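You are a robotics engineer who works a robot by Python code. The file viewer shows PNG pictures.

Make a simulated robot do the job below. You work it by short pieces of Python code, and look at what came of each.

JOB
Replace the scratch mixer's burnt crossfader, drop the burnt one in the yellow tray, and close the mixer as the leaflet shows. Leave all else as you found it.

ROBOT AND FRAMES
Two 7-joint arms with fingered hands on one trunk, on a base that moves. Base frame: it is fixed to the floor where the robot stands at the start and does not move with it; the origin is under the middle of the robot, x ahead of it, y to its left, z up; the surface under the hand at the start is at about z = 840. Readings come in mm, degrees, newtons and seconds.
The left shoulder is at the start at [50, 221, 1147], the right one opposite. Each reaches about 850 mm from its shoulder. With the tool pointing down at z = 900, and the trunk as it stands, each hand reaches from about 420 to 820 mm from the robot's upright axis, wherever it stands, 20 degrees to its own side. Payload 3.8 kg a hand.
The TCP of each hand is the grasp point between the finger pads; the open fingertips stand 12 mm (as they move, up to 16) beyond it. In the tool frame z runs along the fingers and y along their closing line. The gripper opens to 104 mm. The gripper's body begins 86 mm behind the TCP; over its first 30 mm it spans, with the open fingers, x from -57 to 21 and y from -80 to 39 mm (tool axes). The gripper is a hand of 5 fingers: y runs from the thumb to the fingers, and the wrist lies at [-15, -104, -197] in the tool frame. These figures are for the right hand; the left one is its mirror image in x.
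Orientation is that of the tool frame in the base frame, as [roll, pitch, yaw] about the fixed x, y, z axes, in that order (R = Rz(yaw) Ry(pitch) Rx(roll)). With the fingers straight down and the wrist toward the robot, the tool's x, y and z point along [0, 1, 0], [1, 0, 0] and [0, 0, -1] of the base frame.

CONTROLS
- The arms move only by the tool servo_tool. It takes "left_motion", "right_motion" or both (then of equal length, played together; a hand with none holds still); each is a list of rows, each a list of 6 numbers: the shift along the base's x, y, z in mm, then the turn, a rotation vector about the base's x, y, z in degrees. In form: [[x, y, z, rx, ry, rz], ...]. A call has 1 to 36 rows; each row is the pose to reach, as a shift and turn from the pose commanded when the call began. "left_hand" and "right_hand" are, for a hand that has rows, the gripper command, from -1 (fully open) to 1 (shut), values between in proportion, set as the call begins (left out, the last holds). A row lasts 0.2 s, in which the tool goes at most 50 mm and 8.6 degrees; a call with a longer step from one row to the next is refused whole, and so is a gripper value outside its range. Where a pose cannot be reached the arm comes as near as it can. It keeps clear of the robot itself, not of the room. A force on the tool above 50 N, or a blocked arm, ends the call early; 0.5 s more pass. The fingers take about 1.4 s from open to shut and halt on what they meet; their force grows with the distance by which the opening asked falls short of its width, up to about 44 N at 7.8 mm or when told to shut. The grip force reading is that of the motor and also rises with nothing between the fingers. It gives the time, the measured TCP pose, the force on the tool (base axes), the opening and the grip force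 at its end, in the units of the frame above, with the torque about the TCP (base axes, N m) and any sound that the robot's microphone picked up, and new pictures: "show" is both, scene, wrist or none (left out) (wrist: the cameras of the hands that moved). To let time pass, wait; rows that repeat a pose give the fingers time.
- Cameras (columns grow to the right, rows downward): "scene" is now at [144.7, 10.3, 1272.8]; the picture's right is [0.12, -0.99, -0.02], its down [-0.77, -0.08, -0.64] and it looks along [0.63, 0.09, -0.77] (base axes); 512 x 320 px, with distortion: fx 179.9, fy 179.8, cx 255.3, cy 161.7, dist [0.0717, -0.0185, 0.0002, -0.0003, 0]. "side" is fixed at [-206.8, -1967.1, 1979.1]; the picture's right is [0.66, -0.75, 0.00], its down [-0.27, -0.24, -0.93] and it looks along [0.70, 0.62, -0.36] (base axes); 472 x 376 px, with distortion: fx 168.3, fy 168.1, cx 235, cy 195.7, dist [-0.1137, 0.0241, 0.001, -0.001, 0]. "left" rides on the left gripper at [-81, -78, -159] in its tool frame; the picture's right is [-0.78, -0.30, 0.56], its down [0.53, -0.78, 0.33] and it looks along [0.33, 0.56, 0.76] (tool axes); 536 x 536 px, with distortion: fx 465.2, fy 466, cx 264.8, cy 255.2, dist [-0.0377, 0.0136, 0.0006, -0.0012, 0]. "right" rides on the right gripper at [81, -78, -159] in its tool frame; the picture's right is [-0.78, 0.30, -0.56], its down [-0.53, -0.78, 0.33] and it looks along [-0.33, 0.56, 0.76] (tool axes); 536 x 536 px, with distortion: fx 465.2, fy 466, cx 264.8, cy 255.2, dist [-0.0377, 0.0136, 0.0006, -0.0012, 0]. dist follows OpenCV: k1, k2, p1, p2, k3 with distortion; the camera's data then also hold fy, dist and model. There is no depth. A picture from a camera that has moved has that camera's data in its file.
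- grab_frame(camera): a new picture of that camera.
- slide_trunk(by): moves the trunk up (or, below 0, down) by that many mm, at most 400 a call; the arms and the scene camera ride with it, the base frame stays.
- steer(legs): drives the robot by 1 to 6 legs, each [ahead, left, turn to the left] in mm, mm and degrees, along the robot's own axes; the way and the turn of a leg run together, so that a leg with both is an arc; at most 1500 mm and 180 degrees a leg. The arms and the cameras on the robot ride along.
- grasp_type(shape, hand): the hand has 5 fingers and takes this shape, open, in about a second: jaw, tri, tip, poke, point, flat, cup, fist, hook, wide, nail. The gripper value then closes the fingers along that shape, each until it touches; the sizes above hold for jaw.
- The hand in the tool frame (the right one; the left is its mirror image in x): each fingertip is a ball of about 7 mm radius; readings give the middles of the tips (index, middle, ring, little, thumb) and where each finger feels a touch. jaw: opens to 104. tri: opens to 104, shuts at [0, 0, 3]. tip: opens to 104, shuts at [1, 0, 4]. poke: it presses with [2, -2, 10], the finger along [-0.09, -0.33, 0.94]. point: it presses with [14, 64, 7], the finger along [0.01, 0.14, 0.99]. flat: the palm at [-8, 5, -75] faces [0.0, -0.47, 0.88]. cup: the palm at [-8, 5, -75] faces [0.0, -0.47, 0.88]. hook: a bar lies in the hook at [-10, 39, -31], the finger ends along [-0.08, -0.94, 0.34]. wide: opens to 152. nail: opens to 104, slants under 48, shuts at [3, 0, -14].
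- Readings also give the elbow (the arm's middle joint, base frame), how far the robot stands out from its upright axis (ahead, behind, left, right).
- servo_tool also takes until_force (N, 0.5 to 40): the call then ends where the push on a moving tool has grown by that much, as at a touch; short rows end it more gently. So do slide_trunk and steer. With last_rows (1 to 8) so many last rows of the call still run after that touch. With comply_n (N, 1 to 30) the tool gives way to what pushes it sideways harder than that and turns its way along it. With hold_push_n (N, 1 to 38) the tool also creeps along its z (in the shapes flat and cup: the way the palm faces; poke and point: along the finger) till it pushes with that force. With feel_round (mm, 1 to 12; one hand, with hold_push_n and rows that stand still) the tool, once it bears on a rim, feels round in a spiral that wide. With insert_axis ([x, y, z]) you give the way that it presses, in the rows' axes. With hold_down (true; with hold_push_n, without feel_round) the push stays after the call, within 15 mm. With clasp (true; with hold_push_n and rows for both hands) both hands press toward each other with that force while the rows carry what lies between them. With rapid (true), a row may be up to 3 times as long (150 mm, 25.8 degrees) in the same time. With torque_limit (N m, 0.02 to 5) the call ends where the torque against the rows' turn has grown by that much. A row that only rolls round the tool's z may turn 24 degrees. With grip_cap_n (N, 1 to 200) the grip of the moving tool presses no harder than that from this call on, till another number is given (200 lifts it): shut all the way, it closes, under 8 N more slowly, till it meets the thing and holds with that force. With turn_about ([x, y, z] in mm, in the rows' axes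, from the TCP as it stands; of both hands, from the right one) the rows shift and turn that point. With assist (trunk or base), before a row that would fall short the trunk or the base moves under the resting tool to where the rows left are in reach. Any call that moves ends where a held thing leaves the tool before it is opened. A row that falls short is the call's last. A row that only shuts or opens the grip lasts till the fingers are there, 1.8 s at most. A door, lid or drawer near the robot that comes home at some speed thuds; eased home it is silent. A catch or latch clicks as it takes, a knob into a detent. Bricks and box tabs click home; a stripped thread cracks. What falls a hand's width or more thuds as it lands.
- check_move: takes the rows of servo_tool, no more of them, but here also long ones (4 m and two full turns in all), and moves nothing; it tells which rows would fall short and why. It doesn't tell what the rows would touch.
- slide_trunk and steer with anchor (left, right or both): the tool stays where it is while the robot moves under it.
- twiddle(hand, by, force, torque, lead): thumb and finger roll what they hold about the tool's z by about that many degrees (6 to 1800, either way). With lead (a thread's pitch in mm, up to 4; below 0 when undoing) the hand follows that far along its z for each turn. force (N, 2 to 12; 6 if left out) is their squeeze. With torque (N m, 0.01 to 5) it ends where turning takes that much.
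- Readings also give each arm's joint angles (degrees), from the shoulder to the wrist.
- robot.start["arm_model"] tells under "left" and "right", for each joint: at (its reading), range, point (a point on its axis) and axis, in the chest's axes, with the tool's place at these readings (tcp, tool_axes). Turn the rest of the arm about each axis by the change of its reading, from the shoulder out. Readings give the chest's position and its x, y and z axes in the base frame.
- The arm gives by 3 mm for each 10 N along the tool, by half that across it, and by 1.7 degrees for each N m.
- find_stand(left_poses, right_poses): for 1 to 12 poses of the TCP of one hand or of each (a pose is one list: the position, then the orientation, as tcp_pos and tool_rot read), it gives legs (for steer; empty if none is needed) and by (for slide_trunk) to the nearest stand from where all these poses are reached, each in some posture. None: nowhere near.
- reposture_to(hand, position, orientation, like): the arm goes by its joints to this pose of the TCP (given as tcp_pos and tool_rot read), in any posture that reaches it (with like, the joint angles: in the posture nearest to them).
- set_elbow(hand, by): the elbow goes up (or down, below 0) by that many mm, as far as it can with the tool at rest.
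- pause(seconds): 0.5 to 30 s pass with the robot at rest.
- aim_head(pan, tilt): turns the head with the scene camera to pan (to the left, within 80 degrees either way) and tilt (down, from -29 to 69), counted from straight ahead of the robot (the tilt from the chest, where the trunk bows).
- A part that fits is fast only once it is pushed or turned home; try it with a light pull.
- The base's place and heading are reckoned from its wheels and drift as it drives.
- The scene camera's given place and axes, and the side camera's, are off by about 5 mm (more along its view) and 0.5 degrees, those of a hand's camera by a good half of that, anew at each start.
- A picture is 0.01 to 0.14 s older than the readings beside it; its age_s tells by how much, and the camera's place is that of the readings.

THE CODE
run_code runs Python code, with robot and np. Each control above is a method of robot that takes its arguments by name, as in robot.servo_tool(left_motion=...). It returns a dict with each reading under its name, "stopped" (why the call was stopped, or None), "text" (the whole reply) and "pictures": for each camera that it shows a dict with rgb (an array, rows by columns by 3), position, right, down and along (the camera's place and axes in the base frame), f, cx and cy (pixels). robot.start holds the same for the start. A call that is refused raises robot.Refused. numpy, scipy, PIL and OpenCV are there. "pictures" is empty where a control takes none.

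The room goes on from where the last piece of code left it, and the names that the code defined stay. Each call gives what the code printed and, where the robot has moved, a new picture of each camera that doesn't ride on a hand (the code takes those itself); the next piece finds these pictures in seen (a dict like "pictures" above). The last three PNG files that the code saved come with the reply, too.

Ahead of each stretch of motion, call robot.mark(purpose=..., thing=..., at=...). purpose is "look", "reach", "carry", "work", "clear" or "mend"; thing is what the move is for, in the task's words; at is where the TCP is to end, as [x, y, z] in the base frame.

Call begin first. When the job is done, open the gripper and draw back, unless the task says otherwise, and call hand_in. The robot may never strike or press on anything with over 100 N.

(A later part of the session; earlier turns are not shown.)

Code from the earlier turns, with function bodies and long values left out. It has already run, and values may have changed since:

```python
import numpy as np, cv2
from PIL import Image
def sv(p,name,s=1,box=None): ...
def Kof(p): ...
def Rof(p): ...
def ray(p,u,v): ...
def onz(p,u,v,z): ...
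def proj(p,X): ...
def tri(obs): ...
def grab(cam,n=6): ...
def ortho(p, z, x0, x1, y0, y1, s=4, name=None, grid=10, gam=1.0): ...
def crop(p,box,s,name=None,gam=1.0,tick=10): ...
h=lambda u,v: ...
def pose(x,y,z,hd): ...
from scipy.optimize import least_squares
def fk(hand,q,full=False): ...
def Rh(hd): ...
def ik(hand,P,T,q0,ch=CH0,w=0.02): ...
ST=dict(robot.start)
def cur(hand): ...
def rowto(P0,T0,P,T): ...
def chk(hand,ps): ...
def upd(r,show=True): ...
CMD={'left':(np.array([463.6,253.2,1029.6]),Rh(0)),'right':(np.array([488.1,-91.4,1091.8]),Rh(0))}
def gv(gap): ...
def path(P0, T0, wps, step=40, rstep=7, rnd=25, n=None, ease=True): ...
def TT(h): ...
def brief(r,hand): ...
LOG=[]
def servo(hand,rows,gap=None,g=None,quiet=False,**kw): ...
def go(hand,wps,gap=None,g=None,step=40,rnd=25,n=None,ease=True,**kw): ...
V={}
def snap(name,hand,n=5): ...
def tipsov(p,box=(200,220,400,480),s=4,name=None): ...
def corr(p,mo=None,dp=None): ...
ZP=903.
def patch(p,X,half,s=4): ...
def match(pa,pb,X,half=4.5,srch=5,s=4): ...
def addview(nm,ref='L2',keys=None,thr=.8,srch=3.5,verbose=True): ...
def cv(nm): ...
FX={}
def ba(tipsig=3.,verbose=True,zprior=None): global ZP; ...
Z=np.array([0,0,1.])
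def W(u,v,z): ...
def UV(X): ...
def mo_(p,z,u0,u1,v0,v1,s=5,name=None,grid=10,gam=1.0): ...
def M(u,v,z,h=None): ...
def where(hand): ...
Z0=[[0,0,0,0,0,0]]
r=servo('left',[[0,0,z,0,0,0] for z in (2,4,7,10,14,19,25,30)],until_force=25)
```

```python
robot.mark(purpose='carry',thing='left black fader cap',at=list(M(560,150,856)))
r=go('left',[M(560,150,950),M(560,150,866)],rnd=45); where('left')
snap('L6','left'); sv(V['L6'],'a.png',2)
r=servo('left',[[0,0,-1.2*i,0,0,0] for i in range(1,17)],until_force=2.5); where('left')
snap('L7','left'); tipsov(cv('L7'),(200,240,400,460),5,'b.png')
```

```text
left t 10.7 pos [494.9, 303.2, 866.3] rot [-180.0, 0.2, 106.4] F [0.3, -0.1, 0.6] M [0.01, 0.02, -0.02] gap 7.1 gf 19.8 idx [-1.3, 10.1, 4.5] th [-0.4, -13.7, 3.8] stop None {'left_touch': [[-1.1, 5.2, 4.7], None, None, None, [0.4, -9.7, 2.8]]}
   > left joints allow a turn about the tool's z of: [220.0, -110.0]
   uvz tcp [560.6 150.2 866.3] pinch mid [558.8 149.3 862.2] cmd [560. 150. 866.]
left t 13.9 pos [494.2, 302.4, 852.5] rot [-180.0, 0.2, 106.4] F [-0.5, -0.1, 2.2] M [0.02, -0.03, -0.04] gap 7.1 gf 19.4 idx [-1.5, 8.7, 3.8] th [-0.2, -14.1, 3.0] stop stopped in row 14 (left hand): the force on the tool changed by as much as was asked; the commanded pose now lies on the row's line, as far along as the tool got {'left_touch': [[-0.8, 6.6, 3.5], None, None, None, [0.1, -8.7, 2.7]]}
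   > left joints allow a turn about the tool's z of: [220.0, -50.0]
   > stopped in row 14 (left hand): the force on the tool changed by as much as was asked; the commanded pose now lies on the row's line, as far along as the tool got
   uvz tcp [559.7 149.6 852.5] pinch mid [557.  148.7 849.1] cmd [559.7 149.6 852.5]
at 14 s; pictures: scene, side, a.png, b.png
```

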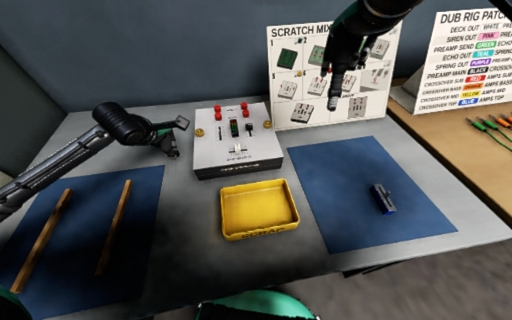

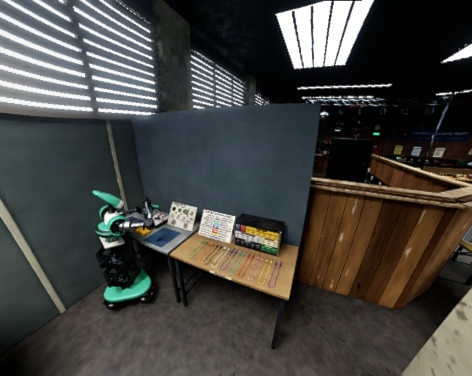

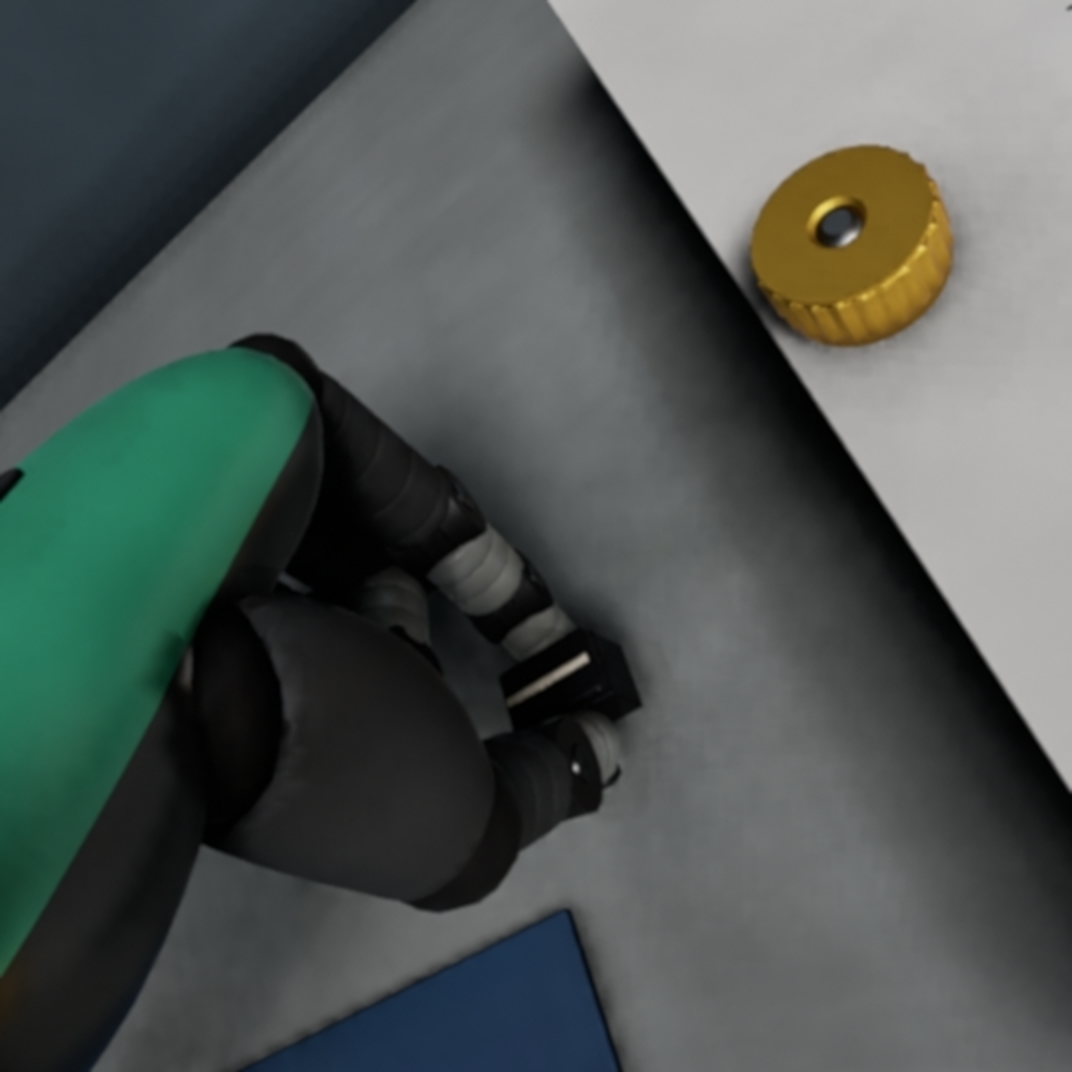

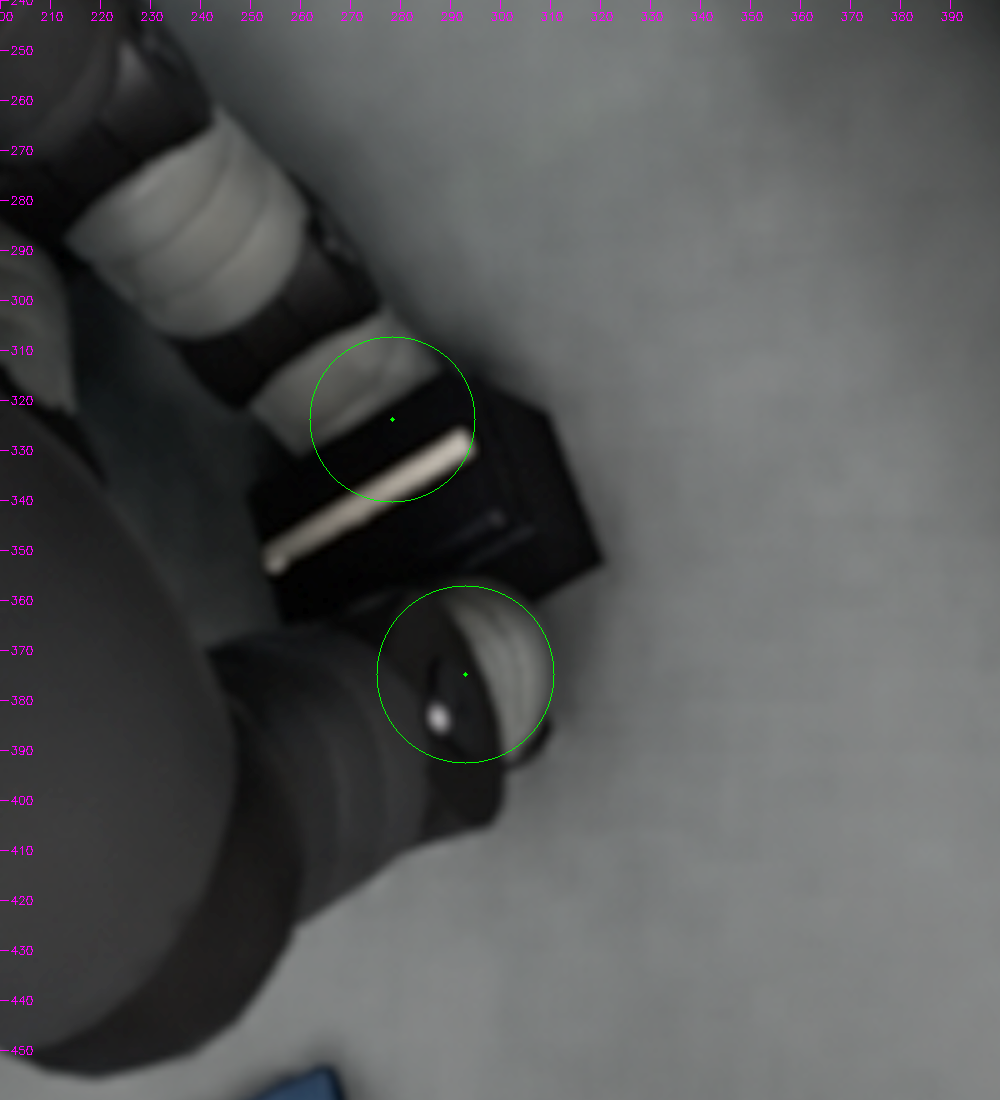

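```python
PARK={'capL':(cur('left')[0].copy(),16.5)}; HOME={'capL':(V['L4']['tcp'][0].copy(),16.5)}
robot.mark(purpose='clear',thing='left black fader cap',at=list(M(560,150,900)))
r=servo('left',Z0,gap=34); where('left')
snap('L8','left'); tipsov(cv('L8'),(200,240,400,460),4,'a.png')
robot.mark(purpose='reach',thing='near left red knob',at=list(M(639.5,1.5,916)))
r=go('left',[M(560,150,955,16.5),M(639.3,1.5,955,-25),M(639.3,1.5,940,-25)],rnd=50); where('left')
snap('L9','left'); addview('L9');addview('L5');addview('L4');addview('L6'); ba(); sv(V['L9'],'b.png',2)
```

```text
left t 16.0 pos [494.1, 302.1, 851.9] rot [179.9, 0.2, 106.4] F [-0.8, 0.3, 0.3] M [-0.01, 0.01, 0.01] gap 33.2 gf 0.0 idx [-0.6, 22.8, 4.3] th [-0.8, -24.3, 3.5] stop None {'left_mean force': [-0.06, -0.03, 1.0], 'left_touch': [[-2.0, 24.7, 12.1], None, None, None, None], 'right_mean force': [-0.16, -0.04, 0.06]}
   > left joints allow a turn about the tool's z of: [220.0, -50.0]
   uvz tcp [559.6 149.3 851.9] pinch mid [558.8 148.6 848. ] cmd [559.7 149.6 852.5]
left t 18.7 pos [612.9, 183.7, 940.3] rot [180.0, -0.2, 65.2] F [0.4, -0.4, -0.3] M [0.03, -0.01, 0.0] gap 33.7 gf 0.0 idx [-0.5, 23.8, 4.1] th [-0.6, -25.0, 2.4] stop None {}
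   > left joints allow a turn about the tool's z of: [90.0, -80.0]
   uvz tcp [639.8   2.1 940.3] pinch mid [639.    2.1 937. ] cmd [639.3   1.5 940. ]
L9 [('T', 0.97, [0.5, -1.1]), ('EB', 0.95, [0.4, -1.2]), ('E', 0.95, [0.4, -1.2]), ('B', 0.93, [0.2, -1.1]), ('SS', 0.95, [0.2, -1.3]), ('tkLfl', 0.94, [-0.1, -1.1]), ('tkLfr', 0.96, [-0.0, -1.3]), ('tkRfl', 0.97, [-0.1, -1.6]), ('tkRfr', 0.98, [0.0, -1.7]), ('kNLa', 0.85, [0.1, -0.8]), ('kNLb', 0.84, [0.2, -0.9]), ('kFLa', 0.9, [0.4, -1.0]), ('kFLb', 0.86, [0.3, -0.9]), ('kNRa', 0.86, [0.4, -1.6]), ('kNRb', 0.84, [0.2, -1.7]), ('kFRa', 0.9, [0.7, -1.7]), ('FRc', 0.98, [0.7, -1.9])]
L5 [('T', 0.98, [-1.5, -0.2]), ('EB', 0.97, [-1.6, -0.2]), ('E', 0.97, [-1.6, -0.1]), ('B', 0.95, [-1.4, -0.2]), ('SS', 0.97, [-1.3, -0.2]), ('tkLfr', 0.97, [-1.1, -0.8]), ('tkLnl', 0.98, [-1.0, -0.3]), ('tkLnr', 0.97, [-0.8, -0.7]), ('slLn', 0.95, [-0.9, -0.5]), ('tkRfl', 0.97, [-1.2, 0.3]), ('tkRfr', 0.98, [-1.0, -0.1]), ('kNLa', 0.95, [-1.2, -0.6]), ('kNLb', 0.89, [-1.1, -0.2]), ('kFLa', 0.93, [-1.5, -0.6]), ('kFLb', 0.84, [-1.5, -0.2]), ('kNRa', 0.85, [-0.9, -0.1]), ('kNRb', 0.91, [-1.1, 0.2]), ('kFRa', 0.88, [-1.2, -0.2]), ('kFRb', 0.87, [-1.4, 0.3]), ('tkL3', 0.96, [-1.0, -0.5]), ('tkR3', 0.97, [-0.7, -0.4]), ('xtk', 0.97, [-0.8, -0.5])]
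L4 [('T', 0.97, [-0.2, -0.2]), ('EB', 0.97, [-0.3, -0.2]), ('E', 0.97, [-0.3, -0.2]), ('B', 0.95, [-0.3, -0.1]), ('SS', 0.96, [-0.3, -0.2]), ('tkLfr', 0.97, [-0.2, -0.3]), ('tkLnl', 0.98, [-0.3, 0.0]), ('tkLnr', 0.98, [-0.3, -0.1]), ('slLn', 0.92, [-0.3, -0.0]), ('tkRfl', 0.97, [-0.3, -0.2]), ('tkRfr', 0.98, [-0.3, -0.3]), ('kNLb', 0.88, [-0.0, 0.1]), ('kFLa', 0.88, [0.0, -0.2]), ('kFLb', 0.92, [-0.2, 0.1]), ('kNRa', 0.87, [-0.1, -0.3]), ('kNRb', 0.9, [-0.2, -0.2]), ('kFRa', 0.89, [-0.0, -0.4]), ('kFRb', 0.83, [-0.1, -0.1]), ('tkR3', 0.98, [-0.3, -0.3])]
L6 []
ZP 902.63 +- 1.64 L [-2.12 -1.58  2.32  0.19  0.05 -0.32] R [-1.    3.54 -1.39  0.11  0.05  0.02] rms 0.5 lm sd [0.86 0.78]
   L0 [ 0.28 -0.14 -0.16  0.01  0.   -0.01] 23
   L2 [-0.86 -0.51  0.65  0.02 -0.05 -0.01] 29
   L3 [ 0.06  0.18 -0.24 -0.    0.01 -0.03] 18
   L4 [ 0.01  0.1  -0.04  0.    0.01 -0.03] 19
   L5 [ 0.15 -0.    0.77 -0.04  0.03  0.13] 22
   L9 [ 0.16  0.34 -1.05 -0.02 -0.02 -0.02] 17
  tips [-0.4  1.5 -1.3  3.2  2.4 -4.5  0.  -6.8 -0.7  0.   0.1  1.1]
at 19 s; pictures: scene, side, a.png, b.png
```

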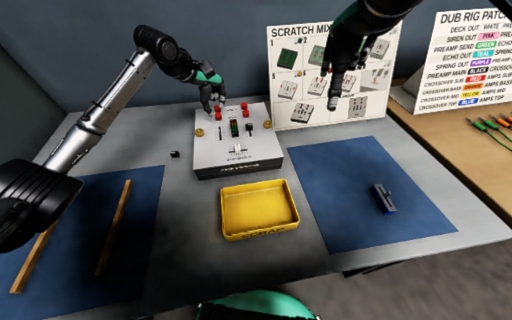

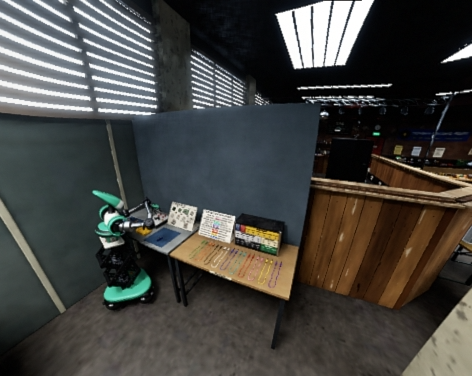

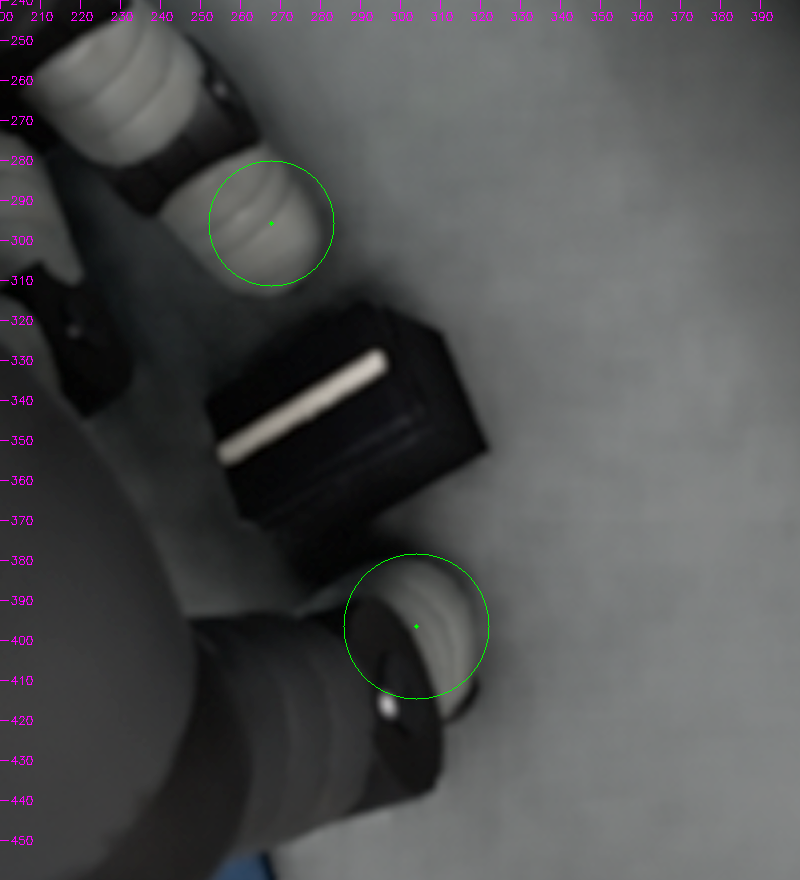

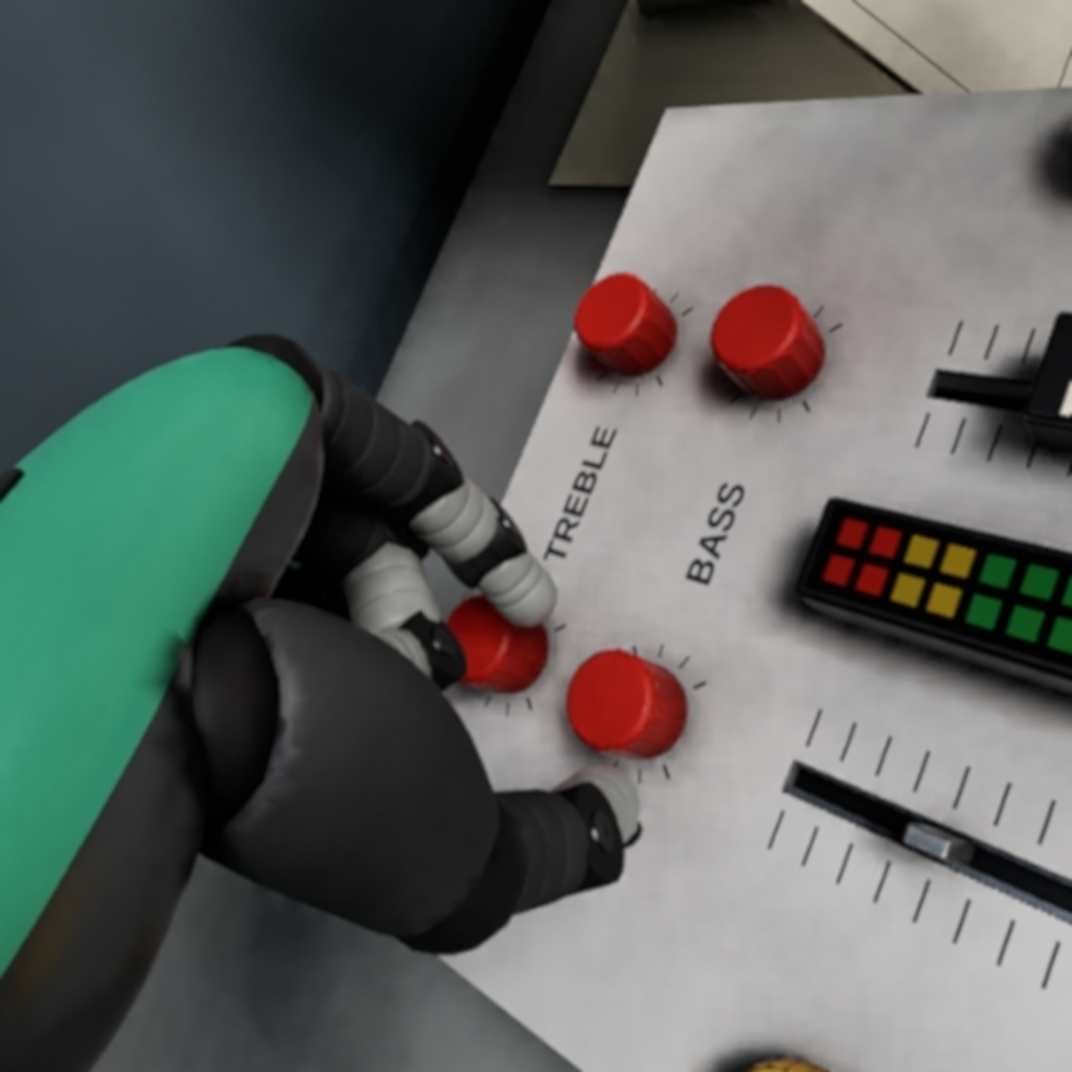

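```python
from skimage import measure as _m
```

```text
Traceback (most recent call last):
  File "code20", line 2, in <module>
    from skimage import measure as _m
ModuleNotFoundError: No module named 'skimage'
at 19 s; pictures: none, as the robot has not moved
```

```python
def redness(p):
    I=p['rgb'].astype(np.float32); return (I[...,0]-np.maximum(I[...,1],I[...,2]))/(I.sum(2)/3+20)
def contour_near(field,thr,uv,up=4):
    F=cv2.resize(field,None,fx=up,fy=up,interpolation=cv2.INTER_CUBIC)
    n,lab=cv2.connectedComponents((F>thr).astype(np.uint8))
    c=(np.array(uv)*up+(up-1)/2).astype(int)
    if not(0<=c[0]<F.shape[1] and 0<=c[1]<F.shape[0]) or lab[c[1],c[0]]==0: return None
    cs,_=cv2.findContours((lab==lab[c[1],c[0]]).astype(np.uint8),cv2.RETR_EXTERNAL,cv2.CHAIN_APPROX_NONE)
    return (max(cs,key=len)[::6,0].astype(float)-(up-1)/2)/up
def cylhull(p,u,v,z0,z1,r,ax=None):
    a=np.linspace(0,2*np.pi,72,endpoint=False);c=W(u,v,0)
    ring=np.c_[c[0]+r*np.cos(a),c[1]+r*np.sin(a),0*a]
    uv=proj(p,np.r_[ring+Z*z0,ring+Z*z1])
    return uv[cv2.convexHull(uv.astype(np.float32),returnPoints=False)[:,0]]
def hulldist(H,pts):
    e=np.roll(H,-1,0)-H;n=np.c_[e[:,1],-e[:,0]];n/=np.linalg.norm(n,axis=1)[:,None]+1e-12
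    if ((H.mean(0)-H)*n).sum()>0:n=-n
    return np.max(pts@n.T-(H*n).sum(1),axis=1)
KN={'NL':[639.3,1.5],'FL':[681.8,1.5],'NR':[639.3,-88.7],'FR':[681.8,-88.7]}
def fitknobs(views,keys):
    ob=[]
    for v in views:
        p=cv(v);F=redness(p)
        for k in keys:
            c=contour_near(F,.35,proj(p,W(*KN[k],ZP+12))[0])
            if c is not None: ob.append((p,keys.index(k),c,v))
    def f(x): return np.concatenate([hulldist(cylhull(p,*x[3+2*i:5+2*i],x[0],x[1],x[2]),c) for p,i,c,v in ob])
    s=least_squares(f,np.r_[ZP+1,ZP+18,10.7,np.ravel([KN[k] for k in keys])],loss='cauchy',f_scale=.5,diff_step=1e-5)
    print('z0,z1,r',s.x[:3].round(2),'ZP',round(ZP,2),'med',np.median(abs(s.fun)).round(2))
    for i,k in enumerate(keys): KN[k]=s.x[3+2*i:5+2*i]; print(k,KN[k].round(2))
fitknobs(['L0','L2','L3','L5','L9'],list(KN))
print('capL',UV((FX['capL_l']+FX['capL_r'])/2).round(1))
```

```text
z0,z1,r [903.47 920.05  11.  ] ZP 902.63 med 0.29
NL [637.12   1.32]
FL [679.35   1.3 ]
NR [637.12 -89.24]
FR [679.44 -89.22]
capL [568.9   1.3 919.9]
at 19 s; pictures: none, as the robot has not moved
```

```python
def aim(u,v,z,h,hand='left',off=(-0.5,-0.8)):
    # TCP pose that puts the pinch middle over (u,v)
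    T=Rh(h); ox=off[0] if hand=='left' else -off[0]
    X=W(u,v,z)-T@np.array([ox,off[1],0]); return (X[0],X[1],X[2],h)
def pinch(hand,n=20):
    r=servo(hand,Z0,g=1,grip_cap_n=n); where(hand); return r
def pull(hand,zs=(2,4,7,10,14,19,25,30),f=25):
    r=servo(hand,[[0,0,z,0,0,0] for z in zs],until_force=f); where(hand); return r
r=go('left',[aim(*KN['NL'],917.5,-25)],step=12); where('left')
snap('L10','left'); a=tipsov(cv('L10'),(200,240,400,460),4)
robot.mark(purpose='work',thing='near left red knob',at=list(M(*KN['NL'],947)))
r=pinch('left'); HOME['NL']=(cur('left')[0].copy(),-25)
snap('L11','left'); b=tipsov(cv('L11'),(200,240,400,460),4)
Image.fromarray(np.hstack([a,b])).save('a.png')
if r['left_finger_gap']>13:
    r=pull('left'); snap('L12','left'); tipsov(cv('L12'),(200,240,400,460),4,'b.png')
```

```text
left t 19.7 pos [612.1, 183.7, 917.7] rot [179.9, -0.1, 65.3] F [1.0, -0.4, 0.4] M [0.06, 0.04, -0.03] gap 33.7 gf 0.1 idx [-0.5, 23.8, 4.1] th [-0.6, -25.0, 2.4] stop None {}
   > left joints allow a turn about the tool's z of: [90.0, -150.0]
   uvz tcp [639.1   2.3 917.7] pinch mid [638.3   2.3 914.4] cmd [638.1   1.2 917.5]
left t 21.9 pos [612.5, 183.5, 917.7] rot [179.8, -0.1, 65.3] F [1.8, 0.0, -0.3] M [-0.05, -0.08, 0.0] gap 14.2 gf 20.0 idx [-1.2, 14.0, 3.5] th [0.1, -15.5, 2.5] stop None {'left_mean force': [0.96, -0.14, -0.03], 'left_touch': [[-1.3, 10.9, 4.6], None, None, None, [-0.4, -11.0, 2.1]], 'right_mean force': [-0.11, 0.08, -0.12]}
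   > left joints allow a turn about the tool's z of: [90.0, -150.0]
   uvz tcp [639.4   2.  917.7] pinch mid [638.5   2.1 914.7] cmd [638.1   1.2 917.5]
left t 24.5 pos [612.0, 183.4, 947.0] rot [179.8, 0.0, 65.2] F [0.4, 0.1, 0.3] M [0.01, 0.01, -0.03] gap 14.2 gf 20.0 idx [-1.2, 14.0, 3.5] th [-0.1, -14.7, 3.2] stop None {'left_touch': [[-1.0, 10.8, 3.9], None, None, None, [0.2, -10.6, 3.4]], 'heard': 'pop'}
   > left joints allow a turn about the tool's z of: [90.0, -80.0]
   > heard: pop
   uvz tcp [638.9   2.  947. ] pinch mid [638.2   1.8 943.6] cmd [638.1   1.2 947.5]
at 25 s; pictures: scene, side, a.png, b.png
```

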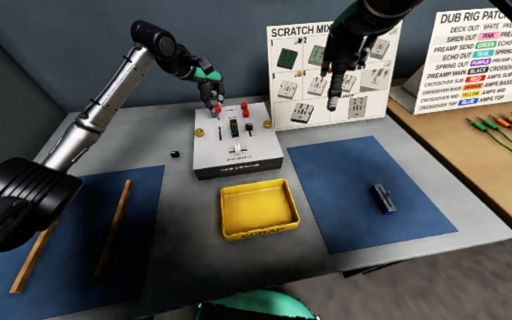

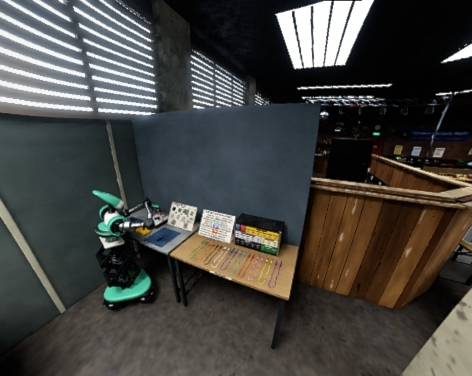

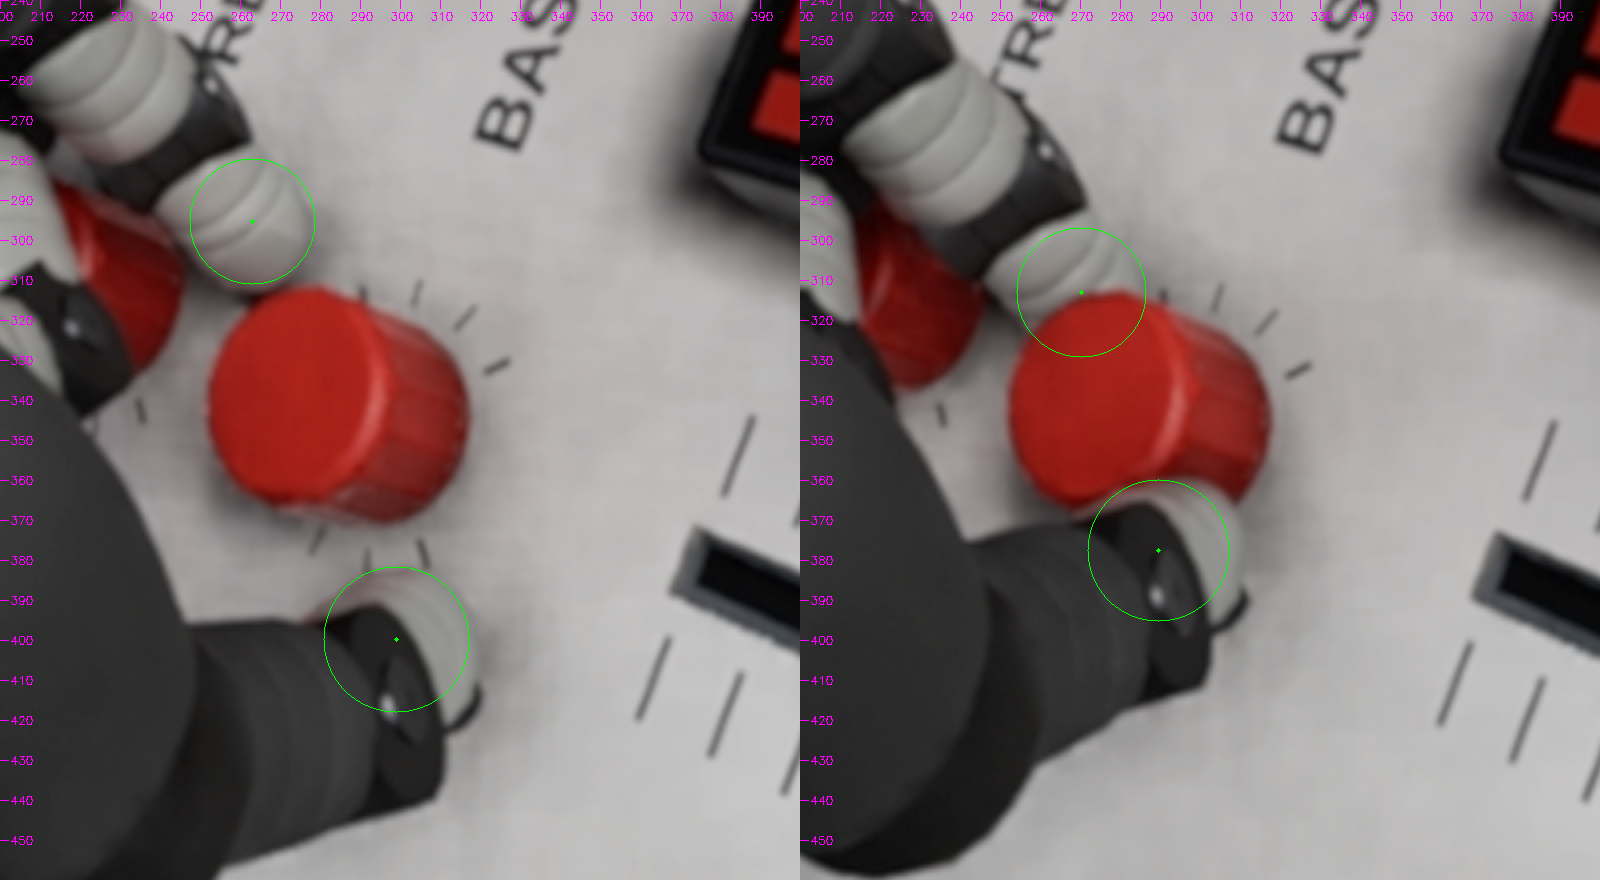

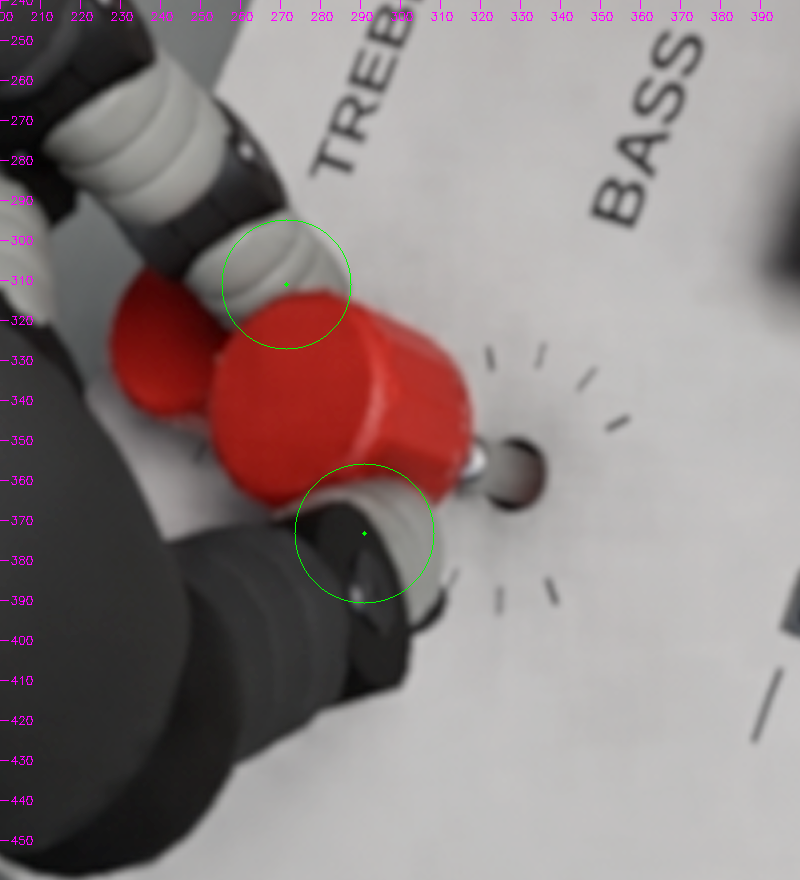

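```python
def park(hand,key,thing,u,v,h,zc,zcarry=950,gap=34):
    robot.mark(purpose='carry',thing=thing,at=list(M(u,v,zc)))
    r=go(hand,[M(u,v,zcarry,h),M(u,v,zc+5,h)],rnd=45,quiet=True)
    assert not r['stopped'],r['text']
    r=servo(hand,[[0,0,-1.2*i,0,0,0] for i in range(1,10)],until_force=2.); where(hand)
    assert r['stopped'] and 'force' in r['stopped'],r['text']
    PARK[key]=(cur(hand)[0].copy(),h)
    robot.mark(purpose='clear',thing=thing,at=list(M(u,v,zcarry)))
    r=servo(hand,Z0,gap=gap,quiet=True)
    return snap('park_'+key,hand,3)
def fetch_knob(key,thing):
    robot.mark(purpose='reach',thing=thing,at=list(M(*KN[key],917.5)))
    P=UV(CMD['left'][0])
    r=go('left',[M(P[0],P[1],952),aim(*KN[key],952,-25),aim(*KN[key],928,-25)],rnd=45,quiet=True); assert not r['stopped'],r['text']
    r=go('left',[aim(*KN[key],917.5,-25)],step=8,quiet=True); assert not r['stopped'],r['text']
    where('left'); snap('pre_'+key,'left',3)
    robot.mark(purpose='work',thing=thing,at=list(M(*KN[key],947)))
    r=pinch('left'); HOME[key]=(cur('left')[0].copy(),-25); snap('on_'+key,'left',3)
    assert 12<r['left_finger_gap']<18
    r=pull('left'); snap('off_'+key,'left',3)
    return r
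V['on_NL']=V['L11'];V['off_NL']=V['L12'];V['pre_NL']=V['L10']
p=park('left','NL','near left red knob',620,150,-25,854.3)
r=fetch_knob('FL','far left red knob')
B=(200,240,400,460)
Image.fromarray(np.hstack([crop(V[k],B,3) for k in('park_NL','on_FL','off_FL')])).save('a.png')
```

```text
left t 28.6 pos [552.1, 321.7, 853.6] rot [-179.8, -0.3, 65.2] F [-0.6, 0.4, 0.9] M [-0.02, -0.02, 0.0] gap 14.2 gf 20.5 idx [-1.2, 14.0, 3.5] th [0.3, -16.3, 3.3] stop stopped in row 8 (left hand): the force on the tool changed by as much as was asked; the commanded pose now lies on the row's line, as far along as the tool got {'left_touch': [[-1.0, 10.8, 4.0], None, None, None, [0.3, -11.1, 2.7]]}
   > left joints allow a turn about the tool's z of: [120.0, -100.0]
   > stopped in row 8 (left hand): the force on the tool changed by as much as was asked; the commanded pose now lies on the row's line, as far along as the tool got
   uvz tcp [620.7 151.6 853.6] pinch mid [619.6 152.1 850.2] cmd [620.7 151.6 853.6]
   uvz tcp [680.2   1.1 916.8] pinch mid [6.790e+02 9.000e-01 9.133e+02] cmd [680.3   1.1 917.5]
left t 35.9 pos [650.6, 193.4, 917.3] rot [-179.9, 0.2, 65.1] F [-1.0, 0.9, 0.0] M [-0.03, 0.08, 0.04] gap 18.6 gf 19.7 idx [-1.1, 14.5, 2.8] th [-0.3, -15.1, 3.5] stop None {'left_mean force': [-0.01, 0.45, 0.1], 'left_touch': [[-1.0, 11.3, 2.9], None, None, None, [0.0, -10.9, 1.9]], 'right_mean force': [-0.06, -0.18, -0.07]}
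   > left joints allow a turn about the tool's z of: [60.0, -120.0]
   uvz tcp [6.787e+02 7.000e-01 9.173e+02] pinch mid [6.780e+02 3.000e-01 9.142e+02] cmd [680.3   1.1 917.5]
Traceback (most recent call last):
  File "code23", line 25, in <module>
    r=fetch_knob('FL','far left red knob')
  File "code23", line 20, in fetch_knob
    assert 12<r['left_finger_gap']<18
           ^^^^^^^^^^^^^^^^^^^^^^^^^^
AssertionError
at 36 s; pictures: scene, side
```

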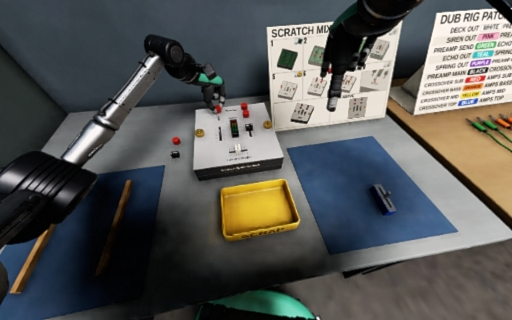

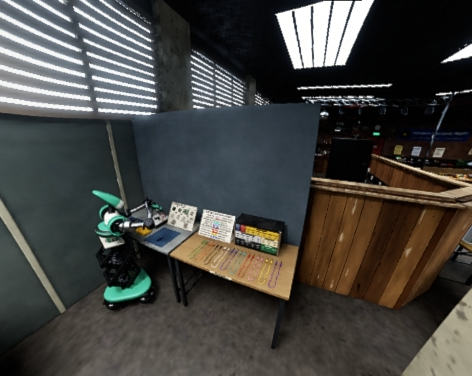

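```python
np.set_printoptions(suppress=True)
def width(hand):
    t=ST.get(hand+'_touch'); 
    if not t or t[0] is None or t[4] is None: return 0
    return float(np.linalg.norm(np.array(t[0])-np.array(t[4])))
def upd(r,show=True):
    for k in('left_touch','right_touch'): ST.pop(k,None)
    for k,v in r.items():
        if k not in('pictures',): ST[k]=v
    if show: print(r['text'])
    return r
def brief(r,hand):
    print(hand[0],'t',r['clock'],'uvz',UV(np.array(r[hand+'_tcp_pos'])).round(1),'rot',r[hand+'_tool_rot'],'F',r.get(hand+'_mean force',r[hand+'_wrist_force']),'M',r[hand+'_ft_torque'],'gap',r[hand+'_finger_gap'],'gf',r[hand+'_finger_force'],'touch',[t for t in r.get(hand+'_touch') or [] if t])
    known=('clock','left_','right_','trunk','robot x','stands','chest','head','left joints','right joints')
    for l in r['text'].split('\n'):
        if not l.startswith(known): print('   >',l[:400])
def where(hand): pass
def fetch_knob(key,thing):
    robot.mark(purpose='reach',thing=thing,at=list(M(*KN[key],917.5)))
    P=UV(CMD['left'][0])
    r=go('left',[M(P[0],P[1],952),aim(*KN[key],952,-25),aim(*KN[key],917.5,-25)],rnd=45,step=34); assert not r['stopped'],r['text']
    snap('pre_'+key,'left',3)
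    robot.mark(purpose='work',thing=thing,at=list(M(*KN[key],947)))
    r=pinch('left'); HOME[key]=(cur('left')[0].copy(),-25); snap('on_'+key,'left',3)
    assert 19<width('left')<25
    r=pull('left'); snap('off_'+key,'left',3)
    return r
r=pull('left'); snap('off_FL','left',3)
assert 19<width('left')<25 and not r['stopped']
park('left','FL','far left red knob',680,150,-25,854.)
B=(200,240,400,460)
Image.fromarray(np.hstack([crop(V[k],B,2.4) for k in('park_NL','on_FL','off_FL','park_FL')])).save('a.png')
rows=path(*CMD['left'],[(W(680,150,952),Rh(-25)),(W(637,-89,952),Rh(-25)),(W(637,-89,917.5),Rh(-25))],rnd=45,step=34)
print(np.array([UV(CMD['left'][0]+np.array(x[:3])) for x in rows]).round())
```

```text
l t 38.2 uvz [679.1  -1.2 948.2] rot [180.0, 0.2, 65.1] F [-0.5, -0.6, -0.9] M [-0.02, 0.0, 0.0] gap 18.4 gf 19.9 touch [[-1.2, 11.0, 3.3], [1.7, -11.0, 1.6]]
   > heard: pop
l t 42.5 uvz [679.8 148.5 852.5] rot [179.9, 0.2, 65.1] F [-0.6, 0.5, 2.1] M [0.01, 0.02, 0.04] gap 18.8 gf 20.2 touch [[-1.3, 11.2, 3.2], [-0.3, -10.1, 2.1]]
   > stopped in row 8 (left hand): the force on the tool changed by as much as was asked; the commanded pose now lies on the row's line, as far along as the tool got
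[[680. 149. 867.]
 [680. 149. 886.]
 [680. 149. 910.]
 [679. 143. 935.]
 [674. 119. 951.]
 [669.  88. 952.]
 [663.  57. 952.]
 [658.  25. 952.]
 [652.  -5. 952.]
 [647. -34. 952.]
 [642. -61. 952.]
 [638. -84. 949.]
 [637. -89. 932.]
 [637. -89. 918.]]
at 44 s; pictures: scene, side, a.png
```

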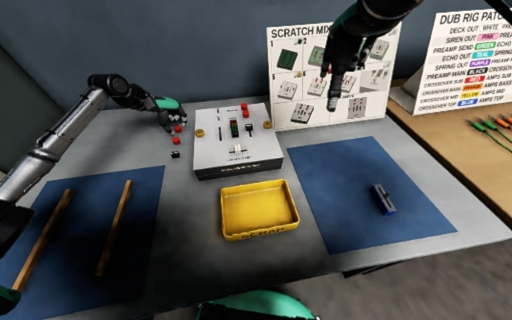

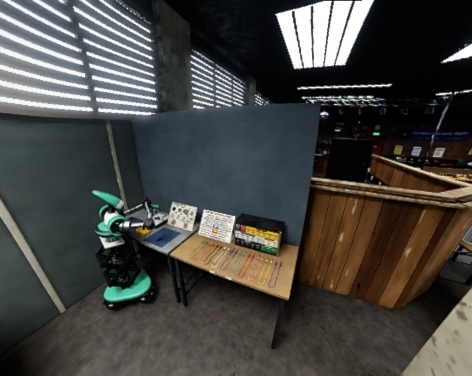

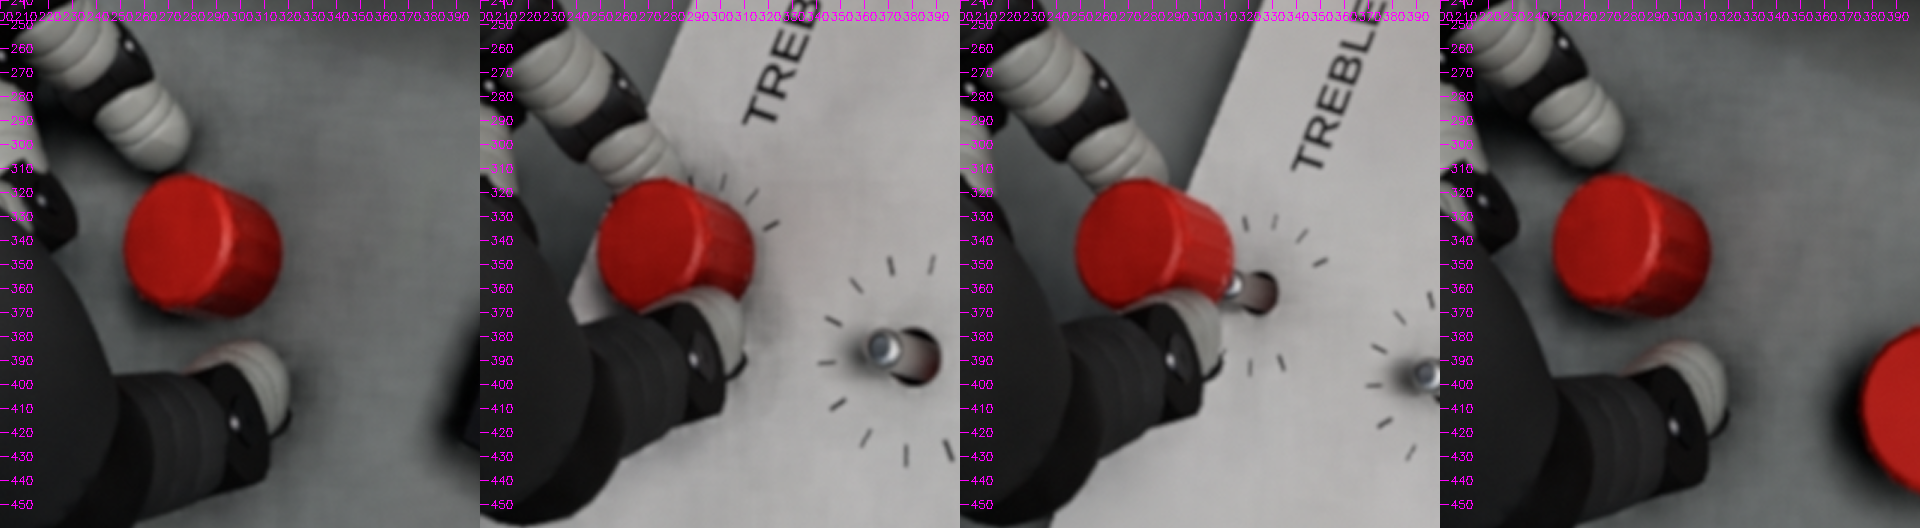

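```python
r=fetch_knob('NR','near right red knob'); assert 19<width('left')<25 and not r['stopped']
park('left','NR','near right red knob',620,215,-25,853.8)
r=fetch_knob('FR','far right red knob'); assert 19<width('left')<25 and not r['stopped']
park('left','FR','far right red knob',680,215,-25,853.5)
Image.fromarray(np.vstack([np.hstack([crop(V[k+n],B,2.2) for k in('pre_','on_','off_','park_')]) for n in('NR','FR')])).save('a.png')
sv(V['off_FR'],'b.png',2)
```

```text
l t 47.2 uvz [636.8 -89.2 916.7] rot [179.9, 0.0, 64.7] F [-0.8, 0.0, 0.1] M [-0.02, 0.0, -0.03] gap 37.0 gf 0.1 touch []
l t 48.7 uvz [638.2 -88.2 916.8] rot [179.9, -0.1, 64.7] F [0.07, 0.08, 0.16] M [0.02, -0.04, 0.09] gap 20.7 gf 20.0 touch [[-2.1, 11.1, 4.2], [0.7, -11.0, 2.1]]
l t 50.7 uvz [638.4 -89.5 946.4] rot [179.9, -0.1, 64.7] F [0.4, 0.8, -0.3] M [-0.02, 0.0, -0.01] gap 19.3 gf 8.6 touch [[1.5, 9.6, 2.9], [0.3, -11.1, 2.2]]
   > heard: pop
l t 55.9 uvz [620.6 214.3 851.2] rot [179.9, -0.1, 64.7] F [0.2, 0.4, 1.4] M [0.0, 0.0, -0.03] gap 18.5 gf 10.9 touch [[0.9, 10.5, 2.5], [0.2, -10.2, 2.0]]
   > stopped in row 8 (left hand): the force on the tool changed by as much as was asked; the commanded pose now lies on the row's line, as far along as the tool got
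l t 58.3 uvz [620.5 215.1 858.6] rot [-180.0, 0.1, 64.8] F [0.7, 0.1, -0.6] M [0.01, 0.04, -0.02] gap 31.2 gf 0.1 touch []
   > stopped in row 2 (left hand): the held thing left the tool; the commanded pose is now the measured one
Traceback (most recent call last):
  File "code25", line 4, in <module>
    r=fetch_knob('FR','far right red knob'); assert 19<width('left')<25 and not r['stopped']
  File "code24", line 22, in fetch_knob
    r=go('left',[M(P[0],P[1],952),aim(*KN[key],952,-25),aim(*KN[key],917.5,-25)],rnd=45,step=34); assert not r['stopped'],r['text']
                                                                                                         ^^^^^^^^^^^^^^^^
AssertionError: clock: 58.3
left_tcp_pos: [533.8, 382.5, 858.6]
left_tool_rot: [-180.0, 0.1, 64.8]
left_wrist_force: [0.7, 0.1, -0.6]
left_ft_torque: [0.01, 0.04, -0.02]
left_finger_gap: 31.2
left_finger_force: 0.1
left_shape: tip
left_fingertips: [[0.0, 23.3, 4.3], [8.6, -4.2, -46.9], [25.6, -7.1, -55.3], [35.9, -8.3, -62.6], [0.2, -25.0, 3.7]]
left_joint angles: [24.5, 61.1, -11.1, 95.8, 72.7, -63.4, -16.3]
left_elbow: [118.1, 471.8, 1012.6]
right_tcp_pos: [489.0, -91.4, 1092.2]
right_tool_rot: [-179.9, 0.1, 90.0]
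right_wrist_force: [0.2, 0.2, -0.3]
right_ft_torque: [0.01, -0.02, -0.02]
right_finger_gap: 103.6
right_finger_force: 0.0
right_shape: tip
right_fingertips: [[1.1, 57.6, 1.7], [-8.4, -4.1, -47.1], [-25.3, -7.0, -55.3], [-36.0, -7.8, -62.2], [0.4, -59.8, 1.6]]
right_joint angles: [92.1, 38.9, -58.7, 115.9, -119.0, 104.2, -115.9]
right_elbow: [292.0, -384.4, 1137.7]
left joints allow a turn about the tool's z of: [140.0, -110.0]
trunk travel left (down, up): [-226.0, 230.0]
robot x, y, heading: [-2.0, -4.0, -0.0]
stands out: [584.0, 316.0, 545.0, 457.0]
chest position: [11.4, -0.1, 1153.8]
chest axes: [[0.9901, 0.0, -0.1403], [0.0, 1.0, -0.0003], [0.1403, 0.0003, 0.9901]]
head pan, tilt: [6.9, 42.5]
stopped in row 2 (left hand): the held thing left the tool; the commanded pose is now the measured one
at 58 s; pictures: scene, side
```

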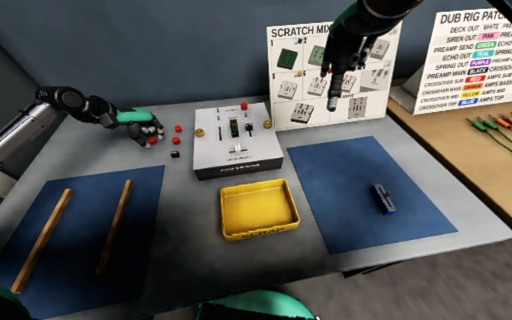

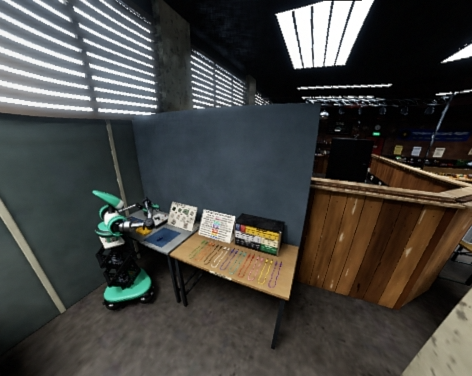

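```python
snap('tmp','left',3)
Image.fromarray(np.vstack([np.hstack([crop(V[k],B,3) for k in('pre_NR','on_NR','off_NR')]),np.hstack([crop(V[k],B,3) for k in('park_NR','tmp','tmp')])])).save('a.png')
print(LOG[-2][4])
```

```text
clock: 57.4
left_tcp_pos: [534.3, 381.8, 850.7]
left_tool_rot: [179.9, 0.0, 64.7]
left_wrist_force: [-0.4, 0.1, -0.7]
left_mean force: [-0.07, -0.09, 0.69]
left_ft_torque: [0.0, 0.0, 0.02]
left_finger_gap: 39.2
left_finger_force: 8.8
left_shape: tip
left_fingertips: [[-0.2, 26.5, 4.1], [8.6, -4.0, -48.1], [24.8, -5.9, -57.0], [36.7, -7.8, -63.2], [0.0, -24.2, 3.1]]
left_joint angles: [24.1, 60.8, -11.4, 95.4, 72.5, -62.7, -16.6]
left_elbow: [120.1, 471.7, 1015.5]
right_tcp_pos: [488.6, -91.7, 1092.5]
right_tool_rot: [180.0, 0.1, 90.0]
right_wrist_force: [0.4, 0.1, 0.8]
right_mean force: [0.14, -0.01, 0.12]
right_ft_torque: [-0.02, -0.02, -0.03]
right_finger_gap: 103.6
right_finger_force: 0.1
right_shape: tip
right_fingertips: [[1.1, 57.6, 1.7], [-8.4, -4.1, -47.1], [-25.3, -7.0, -55.3], [-36.0, -7.8, -62.2], [0.4, -59.8, 1.6]]
right_joint angles: [92.1, 38.9, -58.7, 115.9, -119.0, 104.2, -115.9]
right_elbow: [292.0, -384.4, 1137.7]
left joints allow a turn about the tool's z of: [140.0, -110.0]
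trunk travel left (down, up): [-226.0, 230.0]
robot x, y, heading: [-2.0, -4.0, -0.0]
stands out: [584.0, 316.0, 544.0, 457.0]
chest position: [11.0, -0.3, 1153.8]
chest axes: [[0.9902, 0.0, -0.1398], [0.0, 1.0, -0.0001], [0.1398, 0.0001, 0.9902]]
head pan, tilt: [6.9, 42.5]
at 58 s; pictures: a.png
```

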